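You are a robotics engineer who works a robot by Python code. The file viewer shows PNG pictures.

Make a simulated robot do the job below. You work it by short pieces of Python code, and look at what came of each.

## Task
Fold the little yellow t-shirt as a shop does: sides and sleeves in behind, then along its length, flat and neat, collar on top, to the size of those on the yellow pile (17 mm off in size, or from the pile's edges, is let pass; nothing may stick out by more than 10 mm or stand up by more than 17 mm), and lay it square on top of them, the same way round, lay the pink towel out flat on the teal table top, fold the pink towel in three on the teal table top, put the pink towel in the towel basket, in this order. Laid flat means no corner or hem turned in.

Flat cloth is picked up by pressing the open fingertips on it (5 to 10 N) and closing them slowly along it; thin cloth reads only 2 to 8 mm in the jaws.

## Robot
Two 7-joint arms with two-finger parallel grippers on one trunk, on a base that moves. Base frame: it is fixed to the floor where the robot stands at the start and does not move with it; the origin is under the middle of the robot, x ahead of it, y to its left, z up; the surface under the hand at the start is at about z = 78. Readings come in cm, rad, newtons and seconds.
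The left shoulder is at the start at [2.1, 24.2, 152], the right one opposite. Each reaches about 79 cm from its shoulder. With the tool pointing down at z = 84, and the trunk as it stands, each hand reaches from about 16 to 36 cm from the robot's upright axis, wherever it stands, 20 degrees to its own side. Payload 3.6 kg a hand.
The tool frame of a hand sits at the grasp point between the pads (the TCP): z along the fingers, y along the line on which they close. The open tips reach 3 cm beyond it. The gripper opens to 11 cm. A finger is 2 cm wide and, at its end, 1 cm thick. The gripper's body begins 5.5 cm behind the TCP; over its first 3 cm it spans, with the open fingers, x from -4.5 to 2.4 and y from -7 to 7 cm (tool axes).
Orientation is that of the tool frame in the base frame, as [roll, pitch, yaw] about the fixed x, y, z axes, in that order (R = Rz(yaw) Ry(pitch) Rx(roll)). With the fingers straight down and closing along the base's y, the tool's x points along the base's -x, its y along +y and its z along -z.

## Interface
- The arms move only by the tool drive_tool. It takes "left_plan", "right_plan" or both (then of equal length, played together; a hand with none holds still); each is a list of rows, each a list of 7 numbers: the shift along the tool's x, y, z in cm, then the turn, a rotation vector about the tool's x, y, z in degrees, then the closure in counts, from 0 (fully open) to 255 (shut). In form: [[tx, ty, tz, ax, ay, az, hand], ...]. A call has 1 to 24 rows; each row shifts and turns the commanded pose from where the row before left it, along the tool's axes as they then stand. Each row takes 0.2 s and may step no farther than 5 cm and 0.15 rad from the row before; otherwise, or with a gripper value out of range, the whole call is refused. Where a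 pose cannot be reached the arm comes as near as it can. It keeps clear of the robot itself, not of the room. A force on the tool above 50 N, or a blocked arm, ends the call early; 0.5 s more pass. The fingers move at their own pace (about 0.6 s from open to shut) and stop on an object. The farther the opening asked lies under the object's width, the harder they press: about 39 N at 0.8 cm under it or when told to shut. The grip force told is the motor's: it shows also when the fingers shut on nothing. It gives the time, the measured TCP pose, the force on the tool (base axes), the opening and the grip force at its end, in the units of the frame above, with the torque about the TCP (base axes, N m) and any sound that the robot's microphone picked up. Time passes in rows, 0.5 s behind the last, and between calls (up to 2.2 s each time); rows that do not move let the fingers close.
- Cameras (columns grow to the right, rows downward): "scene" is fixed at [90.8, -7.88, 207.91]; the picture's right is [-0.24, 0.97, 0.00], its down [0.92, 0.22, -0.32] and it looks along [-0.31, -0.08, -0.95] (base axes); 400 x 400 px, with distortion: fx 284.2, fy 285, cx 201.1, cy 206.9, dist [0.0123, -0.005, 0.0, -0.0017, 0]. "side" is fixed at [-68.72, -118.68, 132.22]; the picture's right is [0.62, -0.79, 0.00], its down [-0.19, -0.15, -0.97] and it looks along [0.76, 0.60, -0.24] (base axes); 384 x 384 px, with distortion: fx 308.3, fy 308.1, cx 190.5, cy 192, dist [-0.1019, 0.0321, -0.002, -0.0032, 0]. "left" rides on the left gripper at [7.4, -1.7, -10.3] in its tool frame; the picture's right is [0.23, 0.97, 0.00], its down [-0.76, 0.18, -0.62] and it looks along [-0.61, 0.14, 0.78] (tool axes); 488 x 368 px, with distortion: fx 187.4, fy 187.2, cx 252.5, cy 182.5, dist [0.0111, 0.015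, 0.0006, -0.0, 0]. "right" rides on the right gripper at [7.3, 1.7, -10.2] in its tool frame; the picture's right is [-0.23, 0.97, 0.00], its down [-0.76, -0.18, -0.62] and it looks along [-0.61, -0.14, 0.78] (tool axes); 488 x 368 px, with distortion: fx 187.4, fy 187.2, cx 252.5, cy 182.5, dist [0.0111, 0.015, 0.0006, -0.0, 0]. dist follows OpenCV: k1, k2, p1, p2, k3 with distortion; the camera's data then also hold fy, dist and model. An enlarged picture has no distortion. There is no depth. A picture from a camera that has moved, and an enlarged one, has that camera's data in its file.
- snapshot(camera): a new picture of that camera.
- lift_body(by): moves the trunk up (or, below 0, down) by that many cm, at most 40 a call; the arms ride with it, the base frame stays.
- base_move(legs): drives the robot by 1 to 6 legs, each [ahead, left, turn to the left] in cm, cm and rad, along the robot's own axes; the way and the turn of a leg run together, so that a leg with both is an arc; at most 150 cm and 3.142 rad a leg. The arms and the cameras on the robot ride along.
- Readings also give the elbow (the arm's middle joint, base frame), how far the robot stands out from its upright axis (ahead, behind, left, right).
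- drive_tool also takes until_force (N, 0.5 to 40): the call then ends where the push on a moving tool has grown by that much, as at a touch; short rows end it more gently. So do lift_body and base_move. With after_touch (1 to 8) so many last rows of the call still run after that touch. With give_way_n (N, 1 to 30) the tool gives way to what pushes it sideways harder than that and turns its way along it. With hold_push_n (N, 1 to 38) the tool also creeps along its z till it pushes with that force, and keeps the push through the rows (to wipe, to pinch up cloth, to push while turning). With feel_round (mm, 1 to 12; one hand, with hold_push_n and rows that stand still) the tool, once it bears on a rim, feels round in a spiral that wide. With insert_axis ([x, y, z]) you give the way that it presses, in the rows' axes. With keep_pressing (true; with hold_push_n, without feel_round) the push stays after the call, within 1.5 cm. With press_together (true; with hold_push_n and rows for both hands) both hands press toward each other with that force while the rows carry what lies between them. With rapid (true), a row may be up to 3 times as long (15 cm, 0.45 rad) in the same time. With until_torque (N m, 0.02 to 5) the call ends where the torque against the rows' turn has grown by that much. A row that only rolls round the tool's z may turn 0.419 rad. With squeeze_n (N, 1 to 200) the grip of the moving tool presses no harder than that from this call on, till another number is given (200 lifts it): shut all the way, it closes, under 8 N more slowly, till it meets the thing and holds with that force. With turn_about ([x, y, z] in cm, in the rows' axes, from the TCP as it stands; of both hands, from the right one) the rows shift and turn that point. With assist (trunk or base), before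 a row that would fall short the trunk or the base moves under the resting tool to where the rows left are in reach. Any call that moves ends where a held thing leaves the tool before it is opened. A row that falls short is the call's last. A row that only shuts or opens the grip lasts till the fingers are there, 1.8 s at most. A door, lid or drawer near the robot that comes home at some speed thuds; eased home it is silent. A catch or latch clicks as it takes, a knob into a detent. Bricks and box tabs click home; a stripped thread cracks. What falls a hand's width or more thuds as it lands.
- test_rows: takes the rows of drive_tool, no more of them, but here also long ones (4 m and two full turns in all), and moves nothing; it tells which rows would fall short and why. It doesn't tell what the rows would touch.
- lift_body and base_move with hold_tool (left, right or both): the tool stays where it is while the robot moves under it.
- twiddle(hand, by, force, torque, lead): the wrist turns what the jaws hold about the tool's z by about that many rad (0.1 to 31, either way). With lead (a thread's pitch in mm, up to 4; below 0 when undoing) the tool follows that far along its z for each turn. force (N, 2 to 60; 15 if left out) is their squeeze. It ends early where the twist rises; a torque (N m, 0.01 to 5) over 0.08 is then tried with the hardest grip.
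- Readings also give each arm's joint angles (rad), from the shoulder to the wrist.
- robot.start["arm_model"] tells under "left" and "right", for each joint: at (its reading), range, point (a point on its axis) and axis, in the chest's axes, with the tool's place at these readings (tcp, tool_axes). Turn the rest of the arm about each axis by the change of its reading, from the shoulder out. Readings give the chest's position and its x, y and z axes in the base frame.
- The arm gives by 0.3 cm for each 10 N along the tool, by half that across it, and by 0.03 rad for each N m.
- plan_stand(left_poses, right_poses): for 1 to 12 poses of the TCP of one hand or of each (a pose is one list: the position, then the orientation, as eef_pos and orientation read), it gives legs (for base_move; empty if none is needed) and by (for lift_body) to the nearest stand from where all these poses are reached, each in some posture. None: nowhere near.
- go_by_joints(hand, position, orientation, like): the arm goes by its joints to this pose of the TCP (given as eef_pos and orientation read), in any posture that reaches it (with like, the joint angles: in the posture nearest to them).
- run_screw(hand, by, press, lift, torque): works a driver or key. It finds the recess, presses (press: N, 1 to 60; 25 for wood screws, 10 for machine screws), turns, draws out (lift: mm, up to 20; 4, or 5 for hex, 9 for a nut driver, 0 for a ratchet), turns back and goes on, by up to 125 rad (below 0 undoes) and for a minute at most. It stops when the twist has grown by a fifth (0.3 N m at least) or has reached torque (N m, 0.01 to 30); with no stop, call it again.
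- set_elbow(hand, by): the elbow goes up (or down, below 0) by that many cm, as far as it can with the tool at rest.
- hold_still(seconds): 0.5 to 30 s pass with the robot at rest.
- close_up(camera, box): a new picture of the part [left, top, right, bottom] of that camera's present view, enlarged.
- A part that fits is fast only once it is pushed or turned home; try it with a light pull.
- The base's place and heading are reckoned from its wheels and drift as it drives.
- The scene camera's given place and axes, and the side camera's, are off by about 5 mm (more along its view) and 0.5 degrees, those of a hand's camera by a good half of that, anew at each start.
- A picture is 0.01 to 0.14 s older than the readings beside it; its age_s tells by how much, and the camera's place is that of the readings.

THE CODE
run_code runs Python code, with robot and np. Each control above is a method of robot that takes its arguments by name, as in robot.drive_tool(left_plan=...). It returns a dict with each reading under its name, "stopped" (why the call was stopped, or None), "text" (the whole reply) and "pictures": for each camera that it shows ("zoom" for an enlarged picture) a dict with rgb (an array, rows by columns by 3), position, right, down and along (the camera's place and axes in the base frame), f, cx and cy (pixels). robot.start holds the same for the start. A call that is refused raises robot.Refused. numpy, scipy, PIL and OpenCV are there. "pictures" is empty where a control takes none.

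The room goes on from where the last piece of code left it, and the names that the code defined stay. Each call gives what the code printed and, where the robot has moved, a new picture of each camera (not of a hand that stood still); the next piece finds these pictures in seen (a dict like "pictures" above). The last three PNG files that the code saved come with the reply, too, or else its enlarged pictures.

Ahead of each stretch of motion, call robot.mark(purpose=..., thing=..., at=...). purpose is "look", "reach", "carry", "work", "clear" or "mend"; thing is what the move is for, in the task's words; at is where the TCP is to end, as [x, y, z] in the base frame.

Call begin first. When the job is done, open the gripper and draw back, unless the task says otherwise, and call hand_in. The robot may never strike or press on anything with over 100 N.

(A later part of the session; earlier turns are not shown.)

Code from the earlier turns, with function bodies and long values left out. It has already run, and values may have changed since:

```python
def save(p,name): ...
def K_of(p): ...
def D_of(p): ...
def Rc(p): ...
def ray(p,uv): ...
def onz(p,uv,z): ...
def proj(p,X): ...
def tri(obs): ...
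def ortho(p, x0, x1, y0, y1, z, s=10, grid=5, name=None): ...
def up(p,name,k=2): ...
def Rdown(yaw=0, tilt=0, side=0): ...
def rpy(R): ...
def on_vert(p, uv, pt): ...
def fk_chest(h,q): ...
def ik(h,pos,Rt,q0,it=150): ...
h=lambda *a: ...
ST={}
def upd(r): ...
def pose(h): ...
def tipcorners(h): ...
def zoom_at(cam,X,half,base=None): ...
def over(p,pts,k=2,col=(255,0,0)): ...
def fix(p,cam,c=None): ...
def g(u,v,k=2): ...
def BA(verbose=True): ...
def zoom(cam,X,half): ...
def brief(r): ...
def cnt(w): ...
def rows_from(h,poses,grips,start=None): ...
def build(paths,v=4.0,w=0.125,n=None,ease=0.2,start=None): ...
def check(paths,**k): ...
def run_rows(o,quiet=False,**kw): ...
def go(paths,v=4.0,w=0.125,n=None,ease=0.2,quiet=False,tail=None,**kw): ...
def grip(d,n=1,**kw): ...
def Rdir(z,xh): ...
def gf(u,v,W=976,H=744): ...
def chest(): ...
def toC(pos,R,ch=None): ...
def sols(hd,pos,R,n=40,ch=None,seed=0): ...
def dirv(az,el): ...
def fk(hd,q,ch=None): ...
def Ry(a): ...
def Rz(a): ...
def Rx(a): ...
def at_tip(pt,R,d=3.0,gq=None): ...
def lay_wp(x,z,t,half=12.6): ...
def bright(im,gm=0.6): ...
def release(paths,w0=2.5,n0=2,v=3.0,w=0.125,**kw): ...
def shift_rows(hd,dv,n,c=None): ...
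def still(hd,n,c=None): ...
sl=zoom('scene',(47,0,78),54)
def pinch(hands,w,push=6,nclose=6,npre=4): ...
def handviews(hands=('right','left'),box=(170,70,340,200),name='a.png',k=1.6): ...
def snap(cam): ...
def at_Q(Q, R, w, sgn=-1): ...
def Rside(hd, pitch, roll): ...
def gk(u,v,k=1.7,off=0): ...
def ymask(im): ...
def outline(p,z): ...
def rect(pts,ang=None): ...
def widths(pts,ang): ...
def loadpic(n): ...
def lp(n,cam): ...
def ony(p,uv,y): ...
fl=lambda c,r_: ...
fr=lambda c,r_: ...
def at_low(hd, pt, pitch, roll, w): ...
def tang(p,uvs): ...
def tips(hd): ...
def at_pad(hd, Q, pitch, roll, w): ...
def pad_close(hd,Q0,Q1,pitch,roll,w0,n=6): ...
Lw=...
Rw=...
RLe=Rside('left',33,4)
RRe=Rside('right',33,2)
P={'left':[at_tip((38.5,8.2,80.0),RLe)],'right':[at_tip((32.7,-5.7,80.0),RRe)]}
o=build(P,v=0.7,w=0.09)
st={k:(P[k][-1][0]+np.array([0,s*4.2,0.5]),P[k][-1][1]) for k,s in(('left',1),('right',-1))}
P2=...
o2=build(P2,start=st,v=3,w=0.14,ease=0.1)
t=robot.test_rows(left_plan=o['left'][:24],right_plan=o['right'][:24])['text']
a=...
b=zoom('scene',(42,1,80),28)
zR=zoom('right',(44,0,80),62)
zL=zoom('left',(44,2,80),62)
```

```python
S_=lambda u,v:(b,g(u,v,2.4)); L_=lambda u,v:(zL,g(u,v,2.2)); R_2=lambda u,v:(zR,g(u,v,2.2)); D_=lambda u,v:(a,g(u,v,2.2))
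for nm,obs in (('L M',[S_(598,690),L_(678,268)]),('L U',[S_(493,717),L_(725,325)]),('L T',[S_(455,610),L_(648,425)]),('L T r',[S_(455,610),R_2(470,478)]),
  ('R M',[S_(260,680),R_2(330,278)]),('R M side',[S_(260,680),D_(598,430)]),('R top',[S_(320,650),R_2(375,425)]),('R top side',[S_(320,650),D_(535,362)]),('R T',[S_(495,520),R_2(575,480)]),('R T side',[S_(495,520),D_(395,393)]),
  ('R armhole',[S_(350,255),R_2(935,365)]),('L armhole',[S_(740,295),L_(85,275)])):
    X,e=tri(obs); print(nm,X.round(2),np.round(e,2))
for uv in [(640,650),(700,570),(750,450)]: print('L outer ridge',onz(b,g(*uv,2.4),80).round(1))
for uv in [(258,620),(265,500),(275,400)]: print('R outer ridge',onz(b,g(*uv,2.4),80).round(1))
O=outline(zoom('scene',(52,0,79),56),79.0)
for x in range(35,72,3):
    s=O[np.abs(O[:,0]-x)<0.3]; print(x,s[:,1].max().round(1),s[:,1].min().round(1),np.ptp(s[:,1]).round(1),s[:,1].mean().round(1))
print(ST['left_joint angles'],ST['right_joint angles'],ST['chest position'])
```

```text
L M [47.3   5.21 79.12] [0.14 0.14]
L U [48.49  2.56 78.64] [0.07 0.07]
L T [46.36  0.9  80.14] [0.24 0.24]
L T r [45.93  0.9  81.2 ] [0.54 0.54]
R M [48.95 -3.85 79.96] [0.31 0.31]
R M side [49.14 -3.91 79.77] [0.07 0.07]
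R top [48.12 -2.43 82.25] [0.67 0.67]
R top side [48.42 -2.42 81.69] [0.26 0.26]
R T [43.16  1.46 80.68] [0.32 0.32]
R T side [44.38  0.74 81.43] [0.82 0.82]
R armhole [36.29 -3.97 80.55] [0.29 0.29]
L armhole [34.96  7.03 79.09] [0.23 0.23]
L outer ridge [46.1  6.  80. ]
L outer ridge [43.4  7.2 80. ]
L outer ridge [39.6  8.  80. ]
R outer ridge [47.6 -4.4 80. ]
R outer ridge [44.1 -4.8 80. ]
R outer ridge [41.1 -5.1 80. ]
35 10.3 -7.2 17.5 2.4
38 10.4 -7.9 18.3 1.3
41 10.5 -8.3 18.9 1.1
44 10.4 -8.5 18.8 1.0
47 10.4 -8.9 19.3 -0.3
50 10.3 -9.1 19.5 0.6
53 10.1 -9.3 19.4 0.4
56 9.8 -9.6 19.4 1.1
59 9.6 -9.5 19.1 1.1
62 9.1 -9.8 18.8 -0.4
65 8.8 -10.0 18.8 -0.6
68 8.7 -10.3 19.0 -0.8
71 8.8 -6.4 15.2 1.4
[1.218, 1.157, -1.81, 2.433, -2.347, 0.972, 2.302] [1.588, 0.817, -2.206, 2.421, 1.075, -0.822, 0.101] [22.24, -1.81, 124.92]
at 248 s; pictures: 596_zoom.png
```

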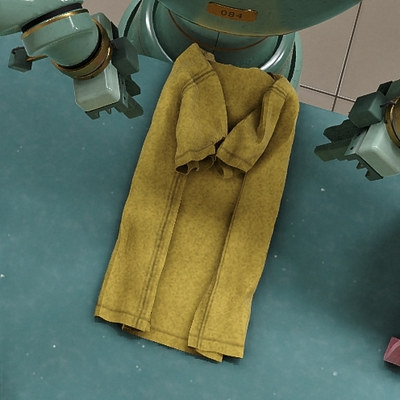

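```python
Rd=Rdown(95,6,8)
P={'right':[at_tip((56,-4.5,87),Rdown(100,4,16)),at_tip((62,0.1,82),Rd),at_tip((62.5,0.3,78.9),Rd)]}
t=check({'right':P['right']+[at_tip((68,0.3,78.3),Rd),at_tip((66,-1,84),Rd)]},v=3)
if 'short' not in t:
    robot.mark(purpose='mend',thing='yellow t-shirt',at=[67.4,0,81.3])
    r=go(P,v=3,quiet=True)
    r=run_rows({'right':still('right',3)+shift_rows('right',(5.2,0,0),7)},hold_push_n=4)
    p0=pose('right')[0]; print('tip z',p0[2]+3*Rd[2,2])
    r=go({'right':[(p0+np.array([-0.3,-0.2,3]),Rd),at_tip((58,-6,86.5),Rdown(100,0,16),gq=cnt(2.8))]},v=3)
    b=zoom('scene',(56,0,79),56); ortho(b,30,82,-15,17,79.0,s=21,grid=2,name='b.png')
    a=zoom('side',(48,0,80),22); up(bright(a['rgb'],.8),'c.png',2.2)
    Z=handviews(box=(60,0,430,279),k=1.7)
```

```text
16 rows: every row is in reach
  > right joints allow a turn about the tool's z of: [2.793, -3.142]
  > right joints allow a turn about the tool's z of: [3.316, -2.793]
stopped=None t=252.7
 left [44.95, 14.38, 91.66] rpy [170.0, 26.0, 68.0] F [0.2, -0.1, 0.2] w 1.89 gf 0.1
 right [67.42, -0.03, 81.44] rpy [-174.0, 7.0, -85.0] F [-1.0, -0.1, 1.7] w 1.92 gf 0.2
tip z 78.48547017005735
  > right joints allow a turn about the tool's z of: [2.967, -2.967]
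stopped=None t=254.7
 left [44.96, 14.38, 91.66] rpy [170.0, 26.0, 68.0] F [0.2, -0.3, 0.2] w 1.89 gf 0.1
 right [58.05, -6.86, 89.3] rpy [-177.0, 16.0, -79.0] F [-0.4, 0.1, 0.1] w 2.82 gf 0.0
at 255 s; pictures: scene, right, side, b.png, c.png, a.png
```

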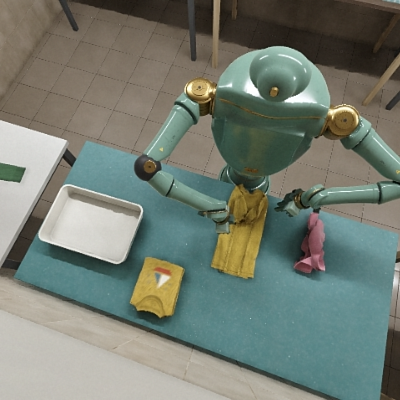

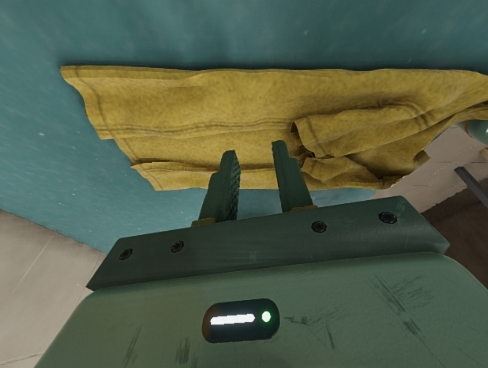

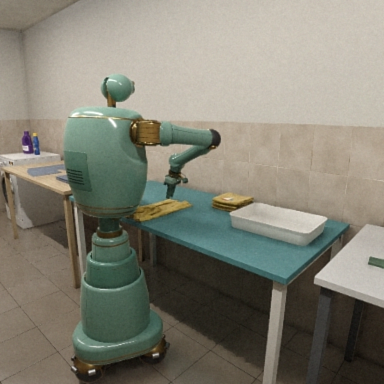

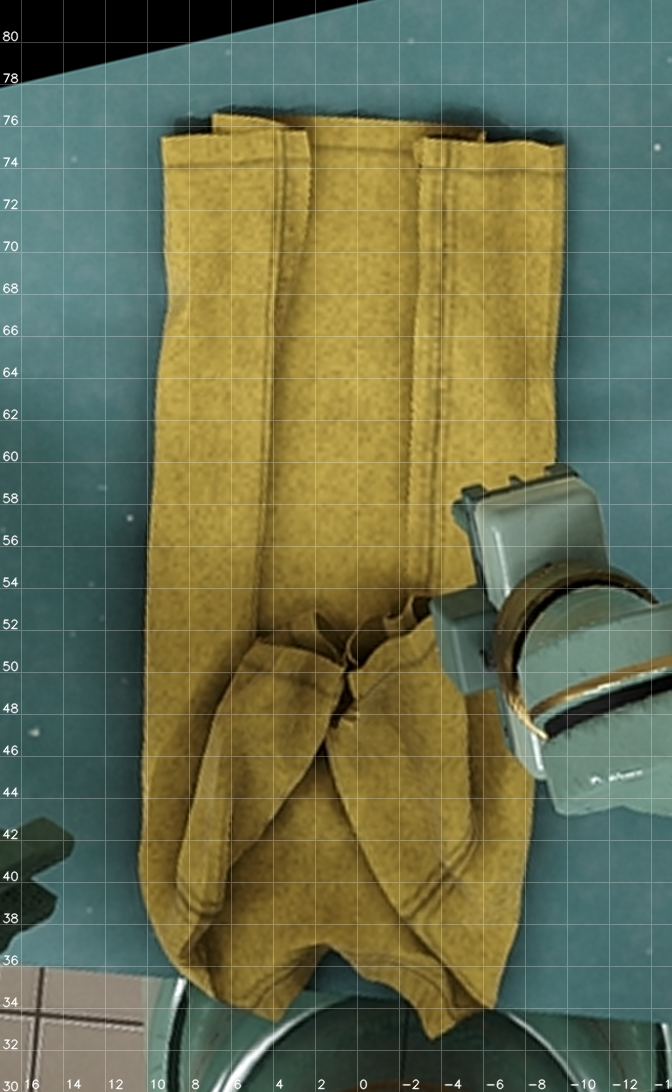

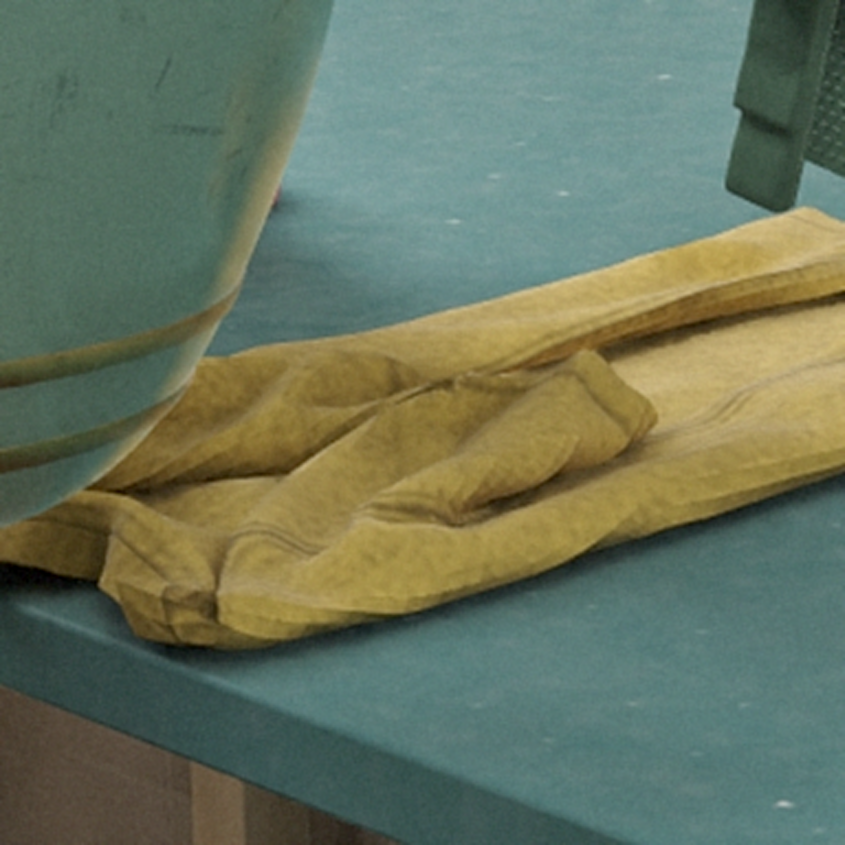

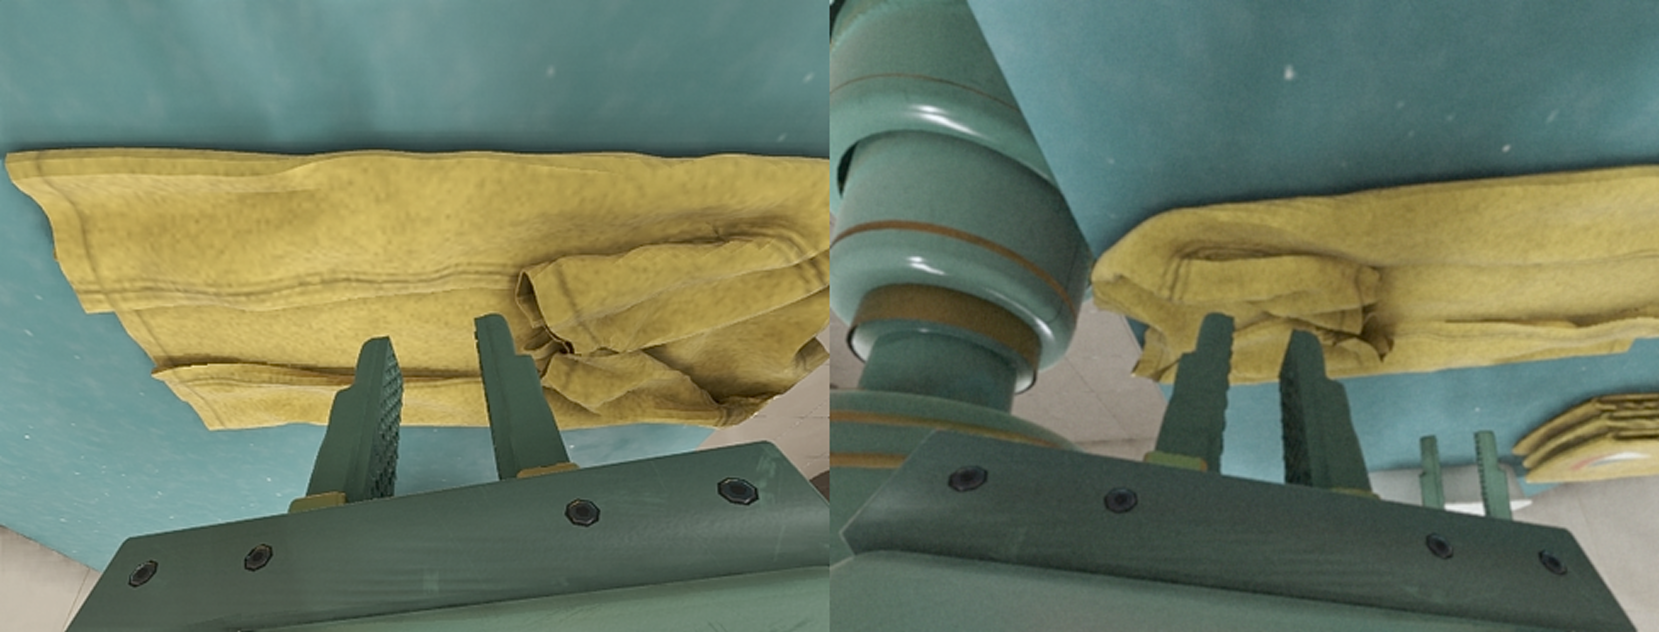

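```python
b=zoom('scene',(50,1,80),17); up(bright(b['rgb'],.6),'b.png',2.4)
zR=zoom('right',(50,-1,80),48); zL=zoom('left',(50,3,80),44)
up(bright(zR['rgb'],.7),'a.png',2.2); up(bright(zL['rgb'],.7),'c.png',2.2)
```

```text
at 255 s; pictures: b.png, a.png, c.png
```

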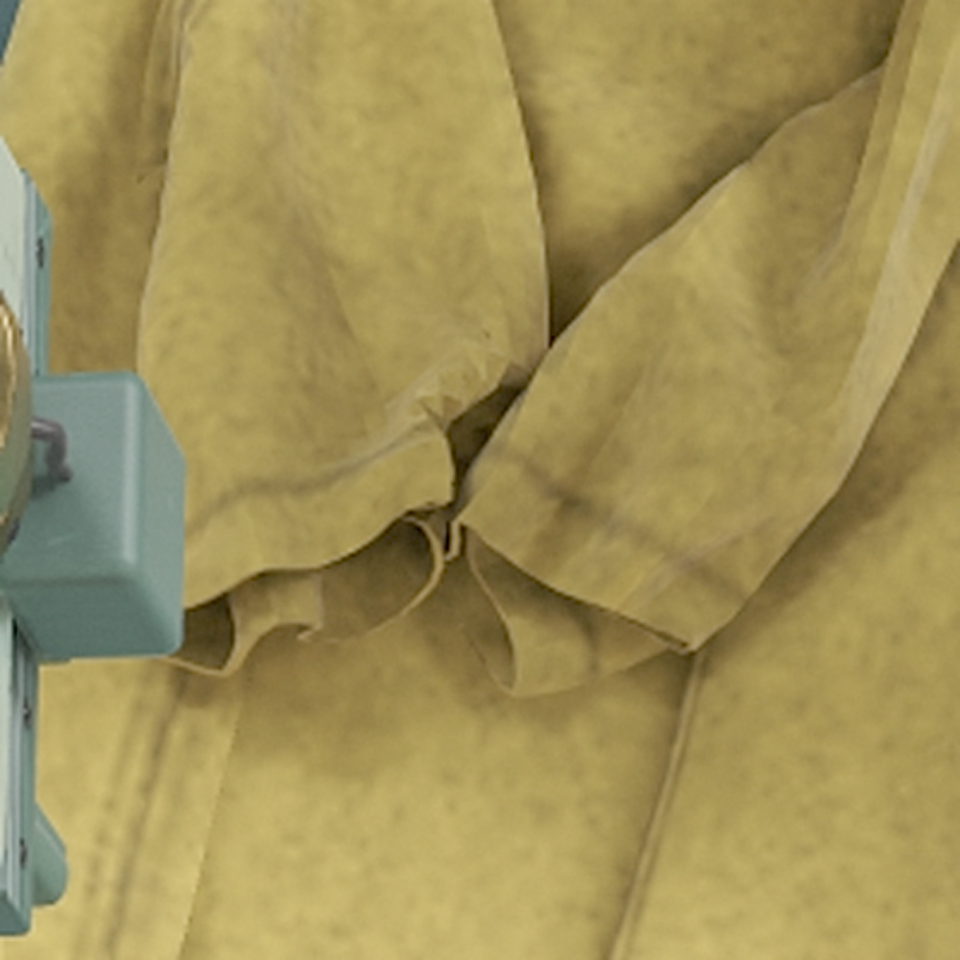

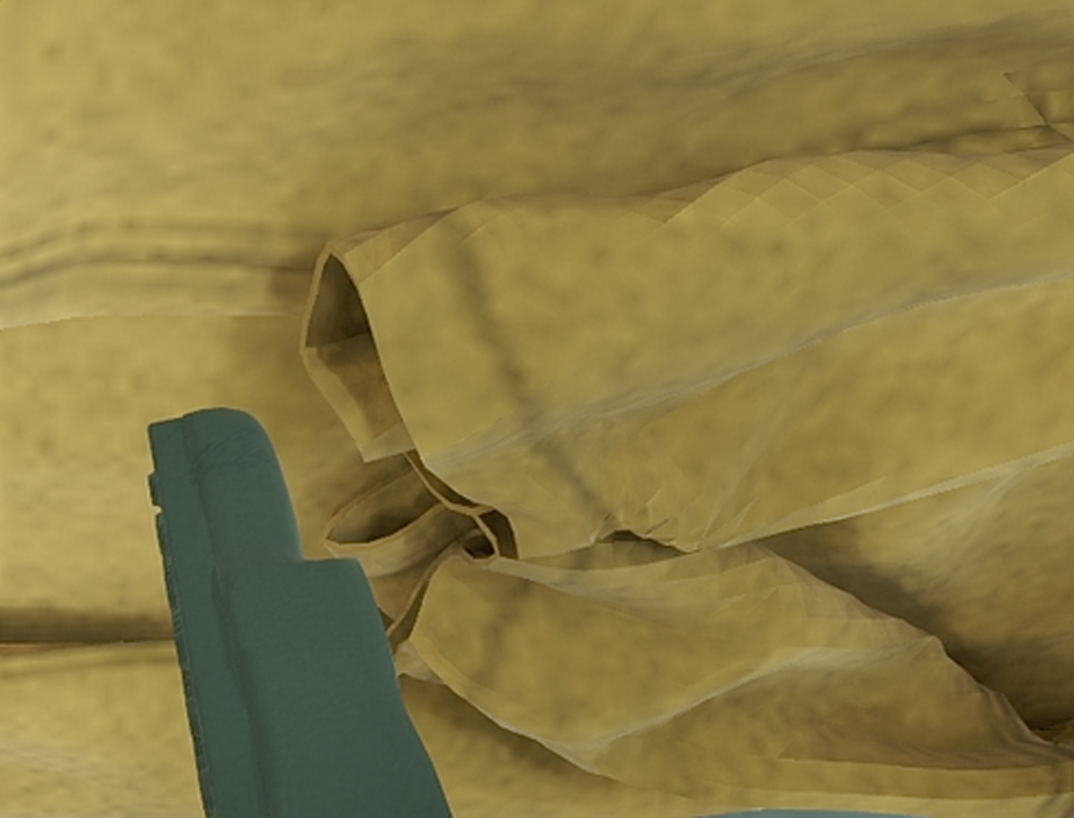

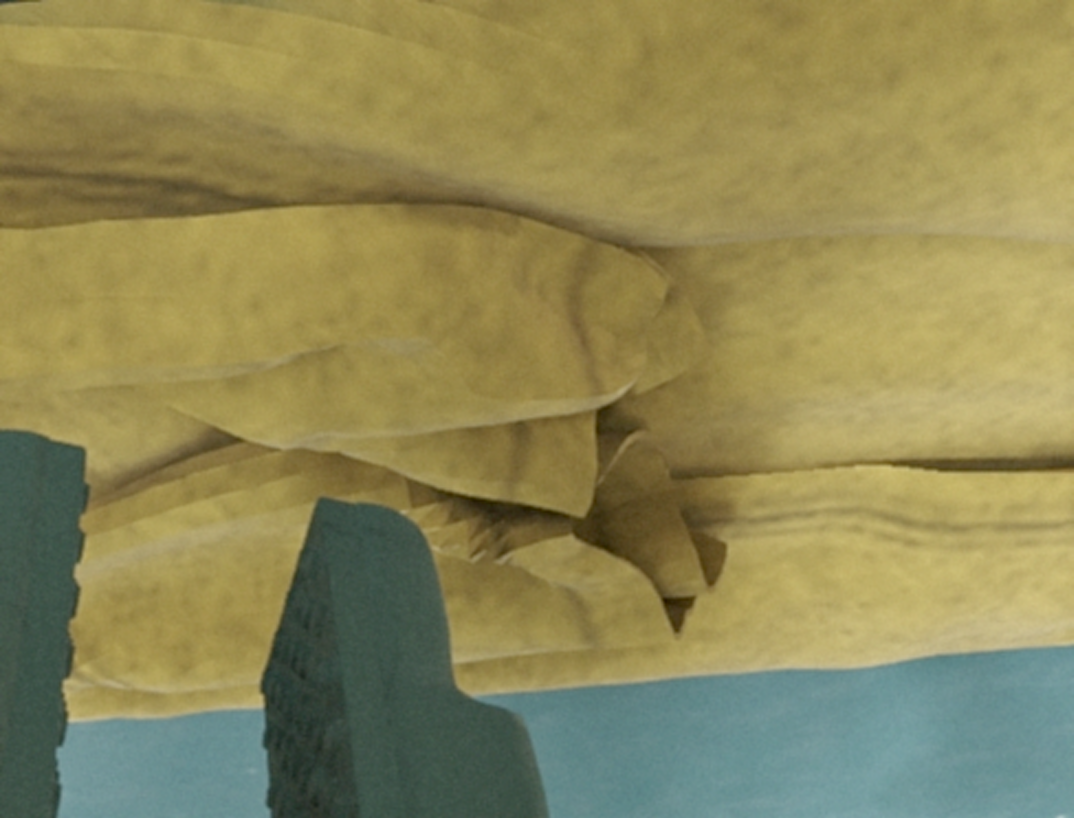

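```python
for nm,obs in (('R up1',[S_(245,575),R_2(405,430)]),('R up2',[S_(405,515),R_2(480,505)]),('R low1',[S_(305,635),R_2(365,460)]),('R low2',[S_(225,672),R_2(303,348)]),('R low3',[S_(440,560),R_2(328,543)]),
  ('R stitch',[S_(260,495),R_2(530,410)]),('R Tc',[S_(490,350),R_2(690,550)]),
  ('L T',[S_(457,522),R_2(465,555),L_(585,515)]),('L peak',[S_(610,610),R_2(410,645),L_(635,388)]),('L M',[S_(695,650),L_(668,285)]),('L U',[S_(512,692),L_(705,350)])):
    X,e=tri(obs); print(nm,X.round(2),np.round(e,2))
```

```text
R up1 [52.73 -2.75 82.15] [0.19 0.19]
R up2 [51.   -0.36 81.24] [0.06 0.06]
R low1 [53.11 -1.57 81.39] [0.36 0.36]
R low2 [53.83 -2.65 80.37] [0.25 0.25]
R low3 [52.41  0.29 81.47] [0.62 0.62]
R stitch [51.21 -2.79 81.94] [0.26 0.26]
R Tc [47.95  0.44 81.54] [0.11 0.11]
L T [50.85  0.8  80.8 ] [0.28 0.25 0.2 ]
L peak [51.38  3.51 80.31] [0.31 0.34 0.18]
L M [51.77  4.89 79.37] [0.1 0.1]
L U [52.92  2.15 78.53] [0.1 0.1]
at 255 s; pictures: none, as the robot has not moved
```

```python
Rr0=Rdown(105,0,3); Rl0=Rdown(-100,0,-3)
P={'right':[at_tip((52.6,-2.6,84),Rr0,gq=cnt(3.6)),at_tip((52.0,-2.2,80.65),Rr0)]}
P2={'right':[at_tip((51.3,-3.8,85.5),Rdown(110,0,8)),at_tip((49.5,-9,89.3),Rdown(108,0,18)),at_tip((48.2,-13.5,88.5),Rdown(100,0,28))],
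    'left':[at_tip((46,12,88.5),Rdown(-108,0,-22),gq=cnt(2.5)),at_tip((48.5,7,86.5),Rdown(-103,0,-10),gq=cnt(3.4)),at_tip((50.3,3.4,83),Rl0)]}
t=check({'right':P['right']+P2['right']},v=2.5); t2=check({'left':P2['left']})
if 'short' not in t+t2:
    robot.mark(purpose='mend',thing='yellow t-shirt right sleeve',at=[52,-2.4,83.6])
    r=go(P,v=2.5,tail=[cnt(w) for w in (2.8,2,1.2,0.5,0,0)])
    if ST['right_width']>0.08:
        r=go(P2,v=2.5)
    b=zoom('scene',(50,-2,81),44); up(bright(b['rgb'],.7),'b.png',2.2)
    a=zoom('side',(48,-4,83),24); up(bright(a['rgb'],.8),'c.png',2.2)
    Z=handviews(box=(60,0,430,279),k=1.7)
```

```text
15 rows: every row is in reach
6 rows: every row is in reach
  > right joints allow a turn about the tool's z of: [2.618, -3.316]
stopped=None t=258.3
 left [44.96, 14.38, 91.66] rpy [170.0, 26.0, 68.0] F [0.1, -0.2, 0.1] w 1.89 gf 0.1
 right [52.02, -2.37, 83.59] rpy [-180.0, 3.0, -75.0] F [-0.3, 0.0, 0.1] w 0.19 gf 39.2
  > left joints allow a turn about the tool's z of: [6.283, -0.698] | right joints allow a turn about the tool's z of: [3.142, -3.316]
stopped=None t=260.6
 left [50.29, 3.56, 85.96] rpy [180.0, 3.0, 80.0] F [0.1, 0.0, -0.2] w 3.46 gf 0.1
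 right [48.1, -14.84, 91.13] rpy [-174.0, 27.0, -78.0] F [-0.5, 0.4, 0.0] w 0.19 gf 38.8
at 261 s; pictures: scene, right, left, side, b.png, c.png, a.png
```

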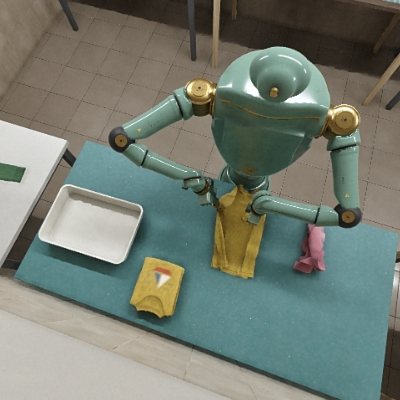

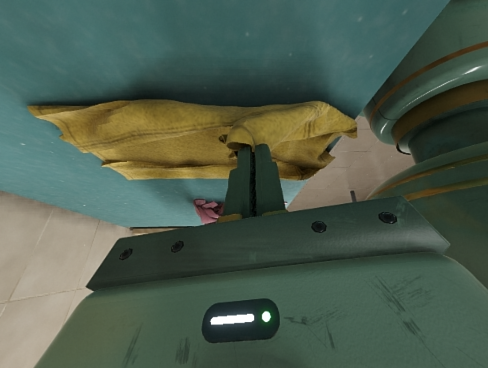

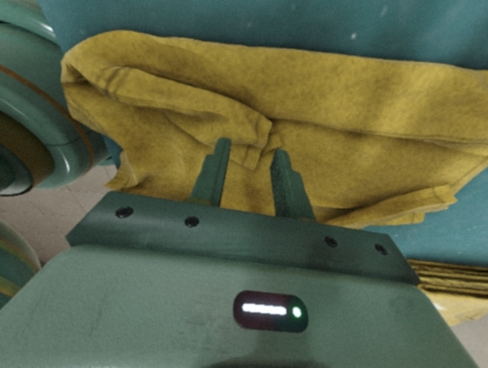

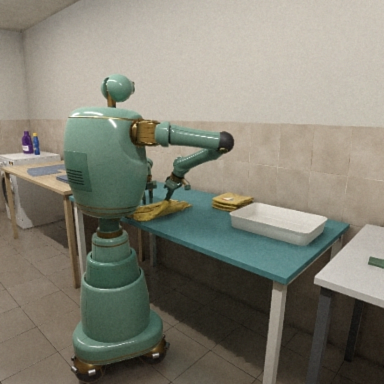

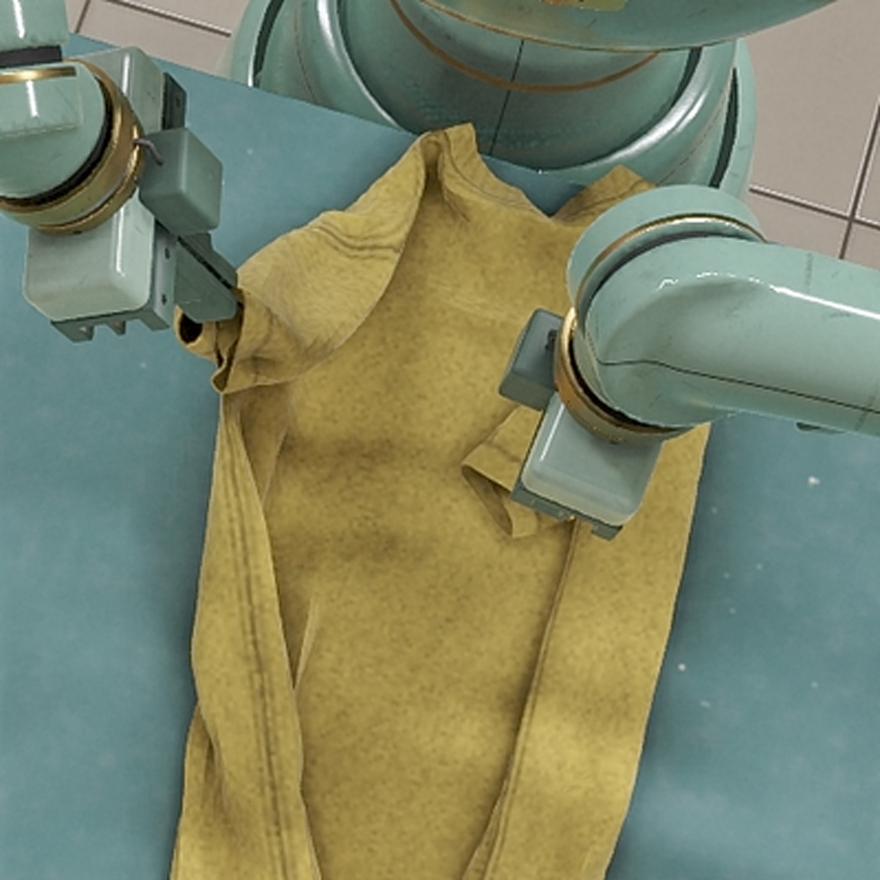

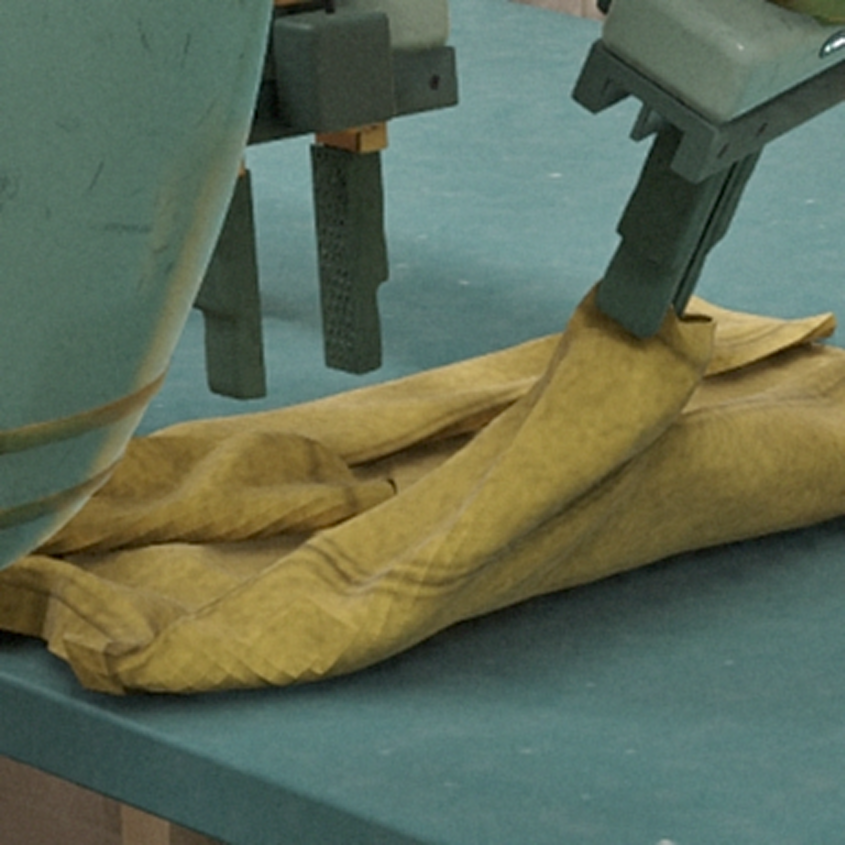

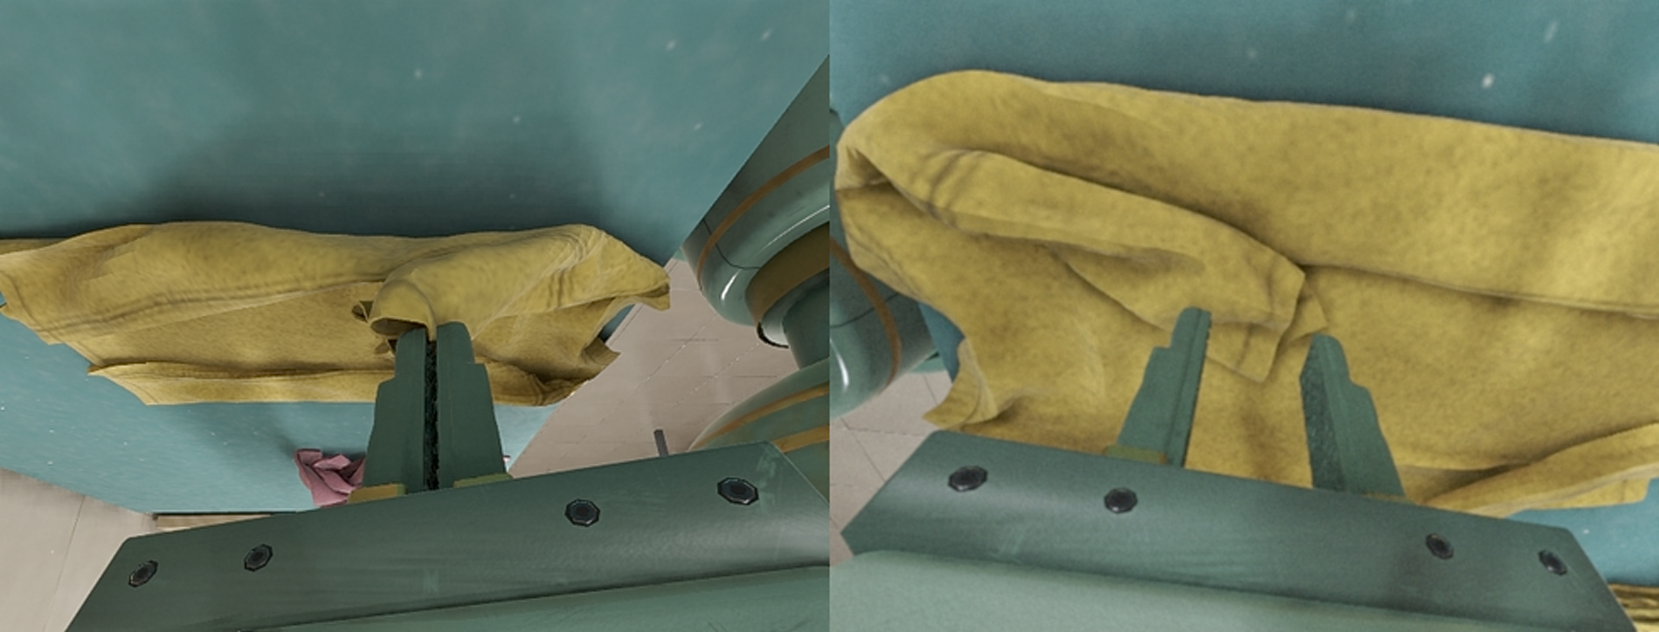

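```python
ortho(sl,30,66,-30,28,78.5,s=18,grid=2,name='a.png')
b=zoom('scene',(56,0,79),58); ortho(b,30,82,-16,16,78.8,s=21,grid=2,name='b.png')
zL=zoom('left',(50,3,80),60); up(bright(zL['rgb'],.7),'c.png',2.2)
```

```text
at 261 s; pictures: a.png, b.png, c.png
```

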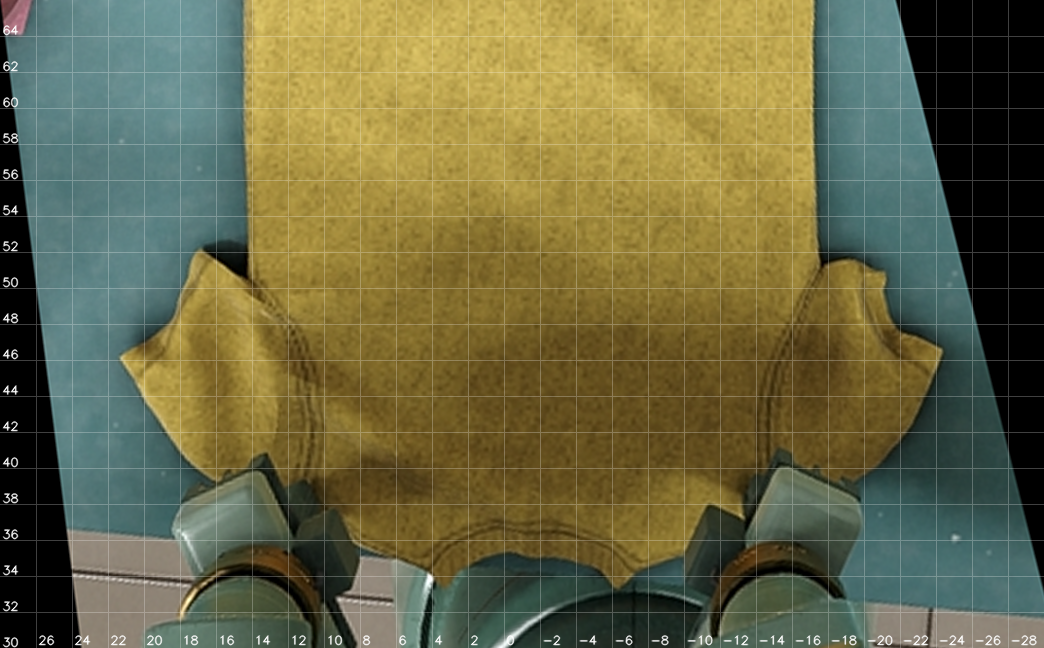

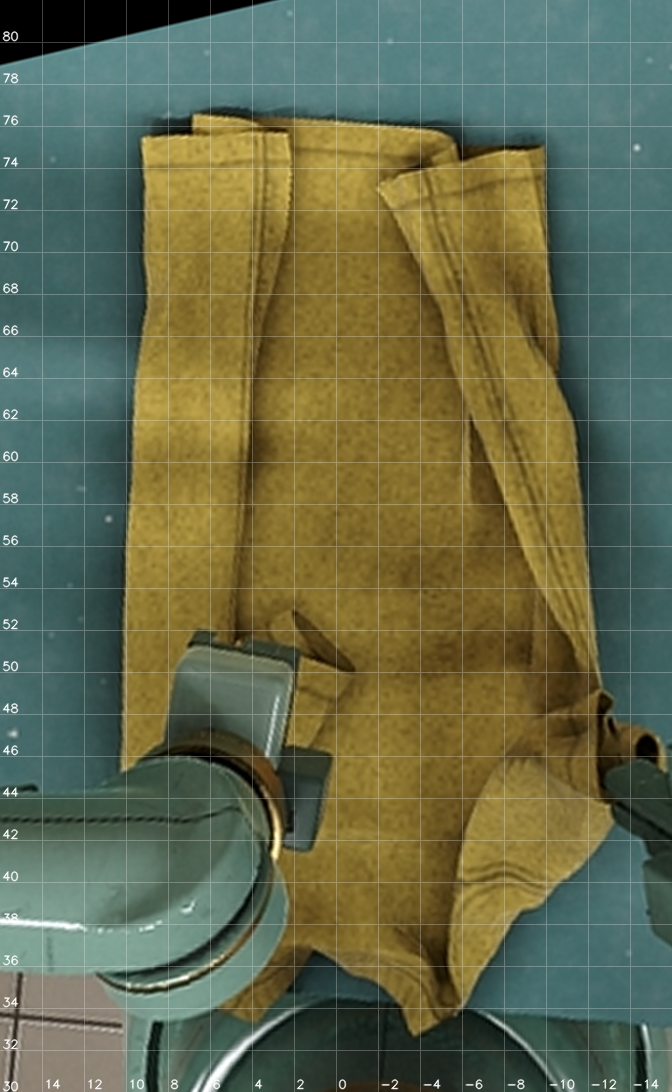

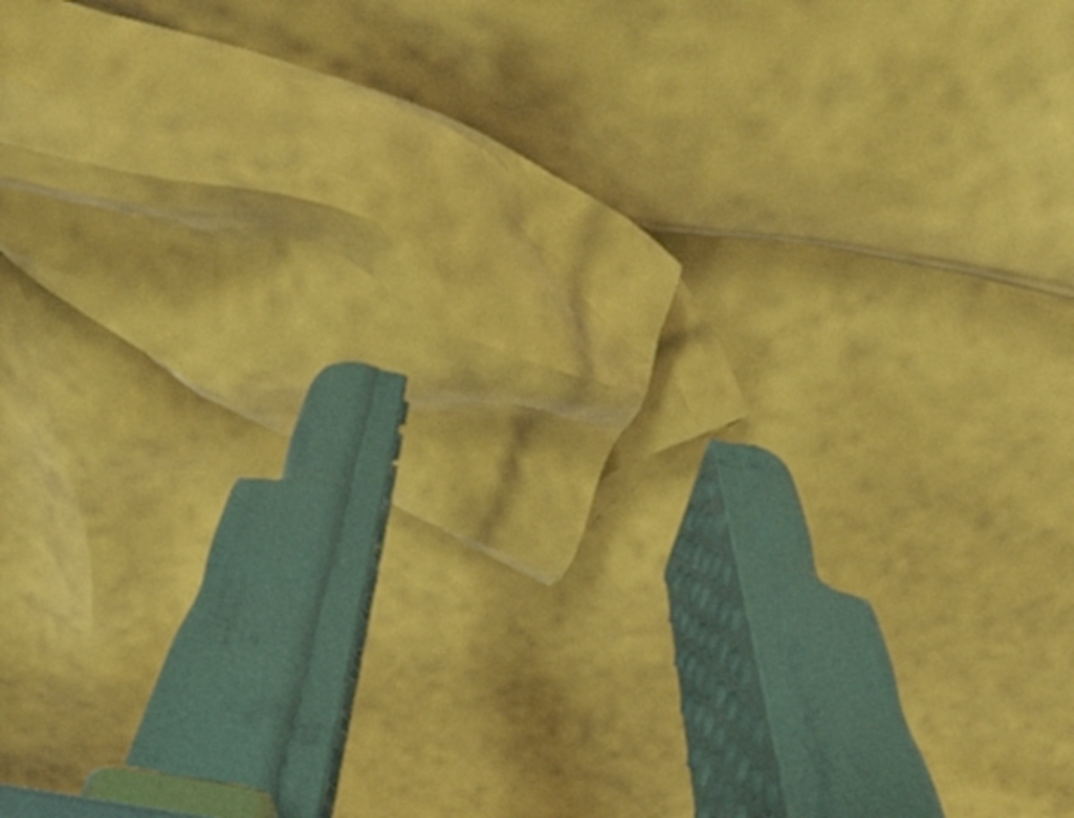

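```python
P={'left':[at_tip((50.6,3.1,79.25),Rl0,gq=cnt(3.4))]}
arc=[at_tip((50,5.0,84.5),Rdown(-105,0,-4)),at_tip((48.8,7.6,89.4),Rdown(-115,0,-6)),at_tip((48.5,2.8,88.0),Rdown(-130,0,-10)),at_tip((48.5,-1.3,83.8),Rdown(-143,0,-14)),at_tip((48.5,-2.8,80.4),Rdown(-150,0,-16))]
t=check({'left':P['left']+arc},v=2.2)
if 'short' not in t:
    robot.mark(purpose='mend',thing='yellow t-shirt left sleeve',at=[48.5,-2,83.3])
    r=go(P,v=1.6,tail=[cnt(w) for w in (2.7,2,1.2,0.5,0,0)])
    if ST['left_width']>0.05:
        r=go({'left':arc},v=2.2)
    b=zoom('scene',(56,0,79),58); ortho(b,30,82,-16,16,78.8,s=21,grid=2,name='b.png')
    a=zoom('side',(48,0,81),24); up(bright(a['rgb'],.8),'c.png',2.2)
    Z=handviews(box=(40,0,450,309),k=1.7)
```

```text
17 rows: every row is in reach
  > left joints allow a turn about the tool's z of: [6.283, -0.698]
stopped=None t=264.0
 left [50.64, 3.31, 82.28] rpy [180.0, 3.0, 80.0] F [0.0, 0.0, 1.0] w 0.27 gf 39.0
 right [48.12, -14.89, 91.2] rpy [-174.0, 27.0, -78.0] F [-0.6, 0.3, -0.2] w 0.19 gf 38.7
  > left joints allow a turn about the tool's z of: [5.934, -1.396]
stopped=None t=267.3
 left [48.52, -2.09, 83.28] rpy [166.0, 8.0, 29.0] F [0.3, 0.3, 0.4] w 0.26 gf 38.6
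 right [48.13, -14.9, 91.19] rpy [-174.0, 27.0, -78.0] F [-0.5, 0.1, 0.2] w 0.19 gf 38.9
at 267 s; pictures: scene, left, side, b.png, c.png, a.png
```

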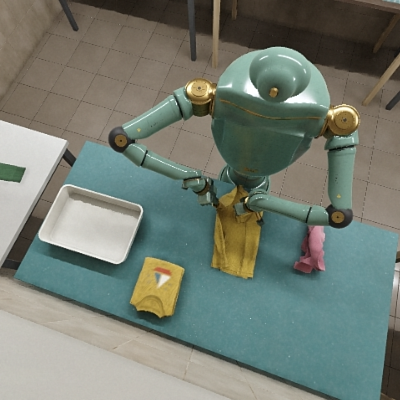

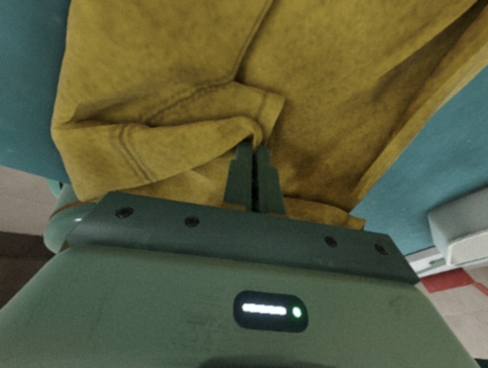

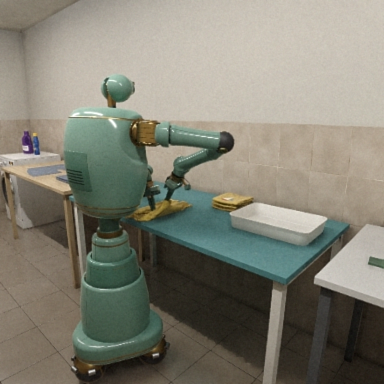

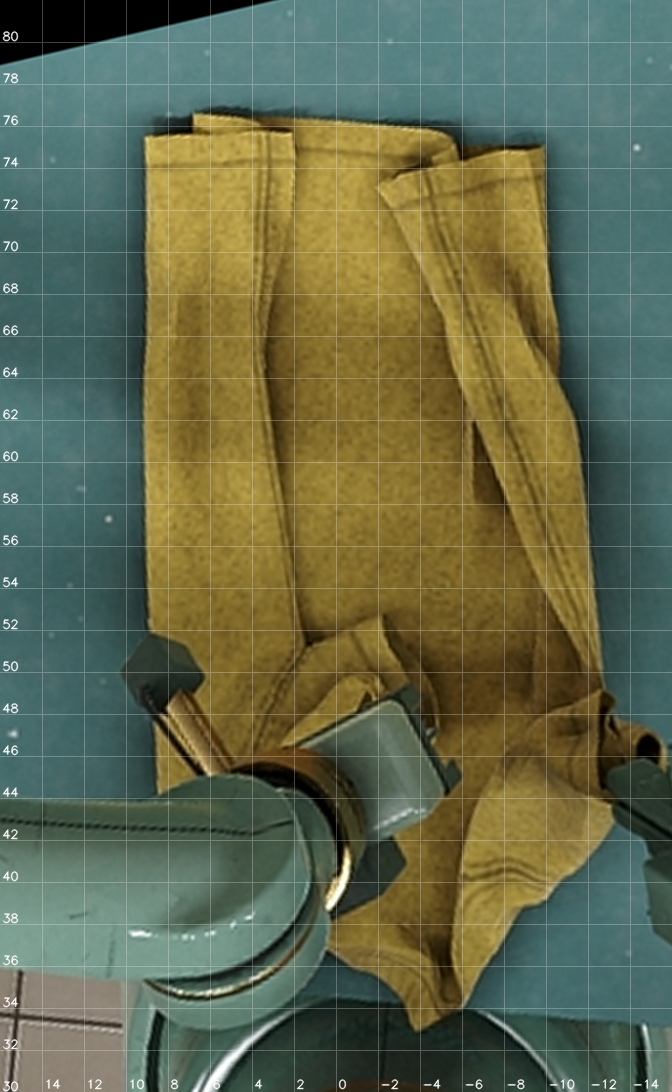

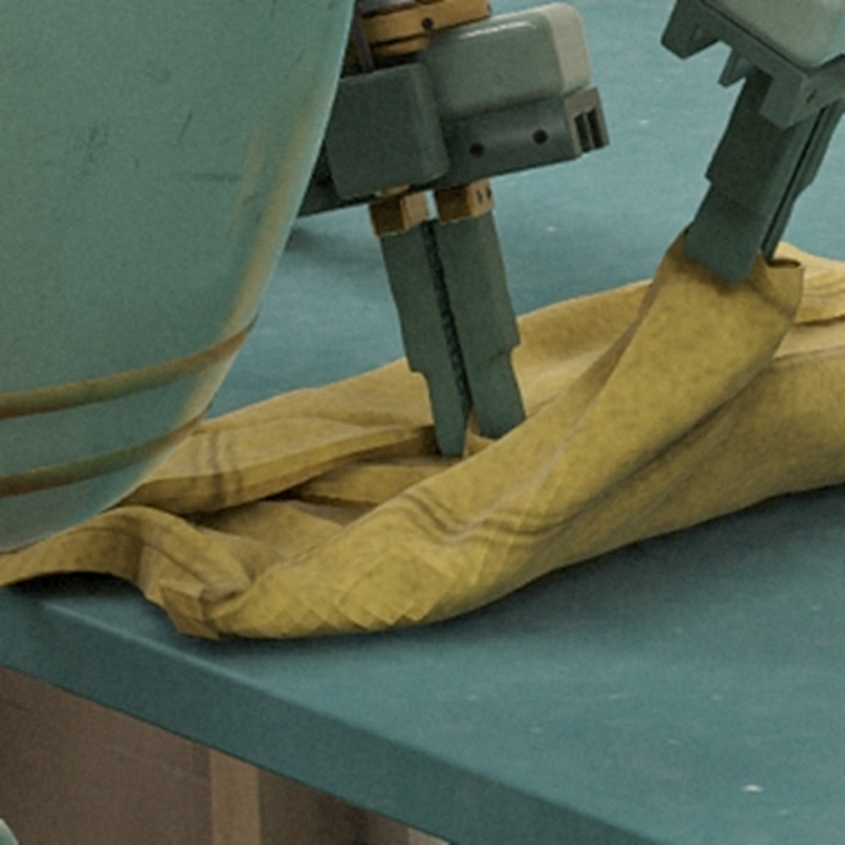

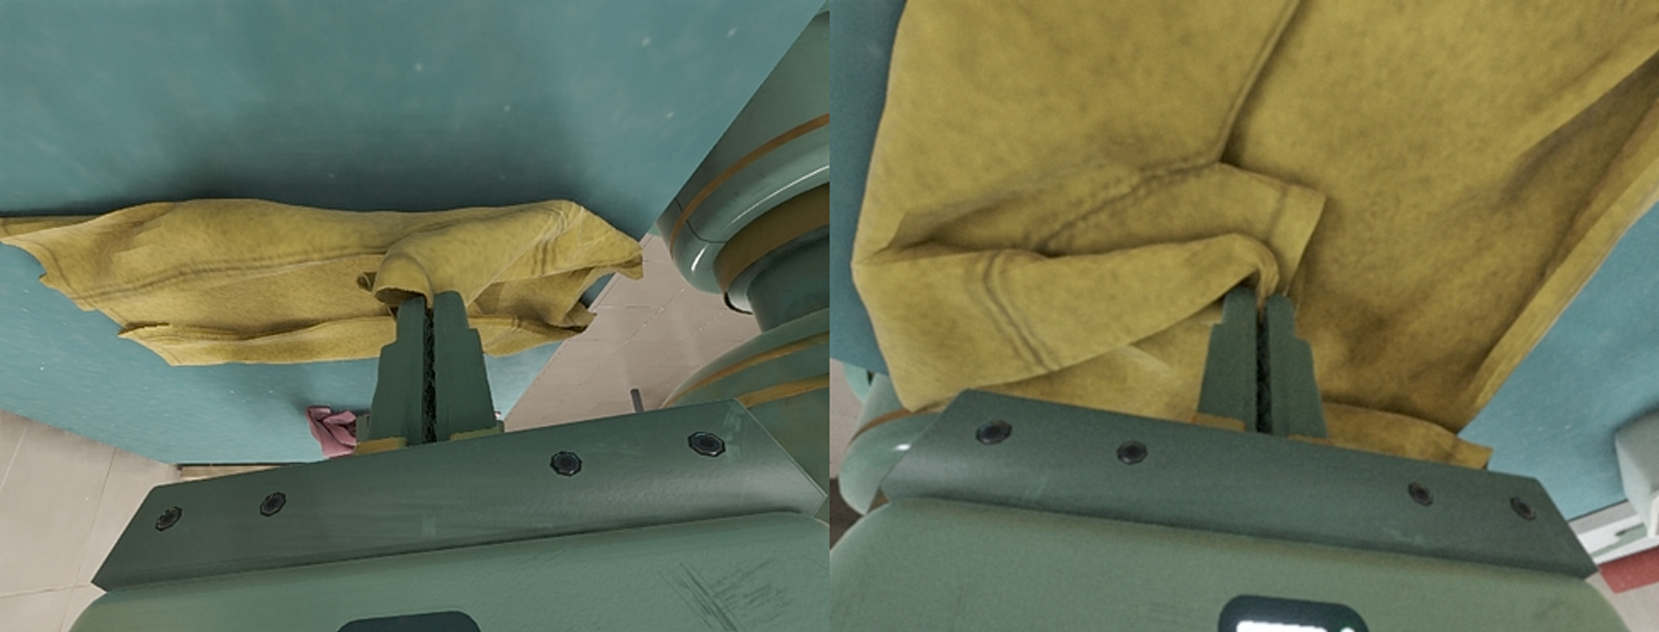

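```python
pl=snap('left'); pl['rgb']=bright(pl['rgb'],.7); ortho(pl,32,62,-14,14,79.3,s=30,grid=2,name='b.png')
zL=fix(robot.close_up(camera='left',box=[40,40,320,251])['pictures']['zoom'],'left'); up(bright(zL['rgb'],.7),'a.png',2.2)
b=zoom('scene',(42,1,80),28); up(bright(b['rgb'],.6),'c.png',2.2)
```

```text
at 267 s; pictures: b.png, a.png, c.png
```

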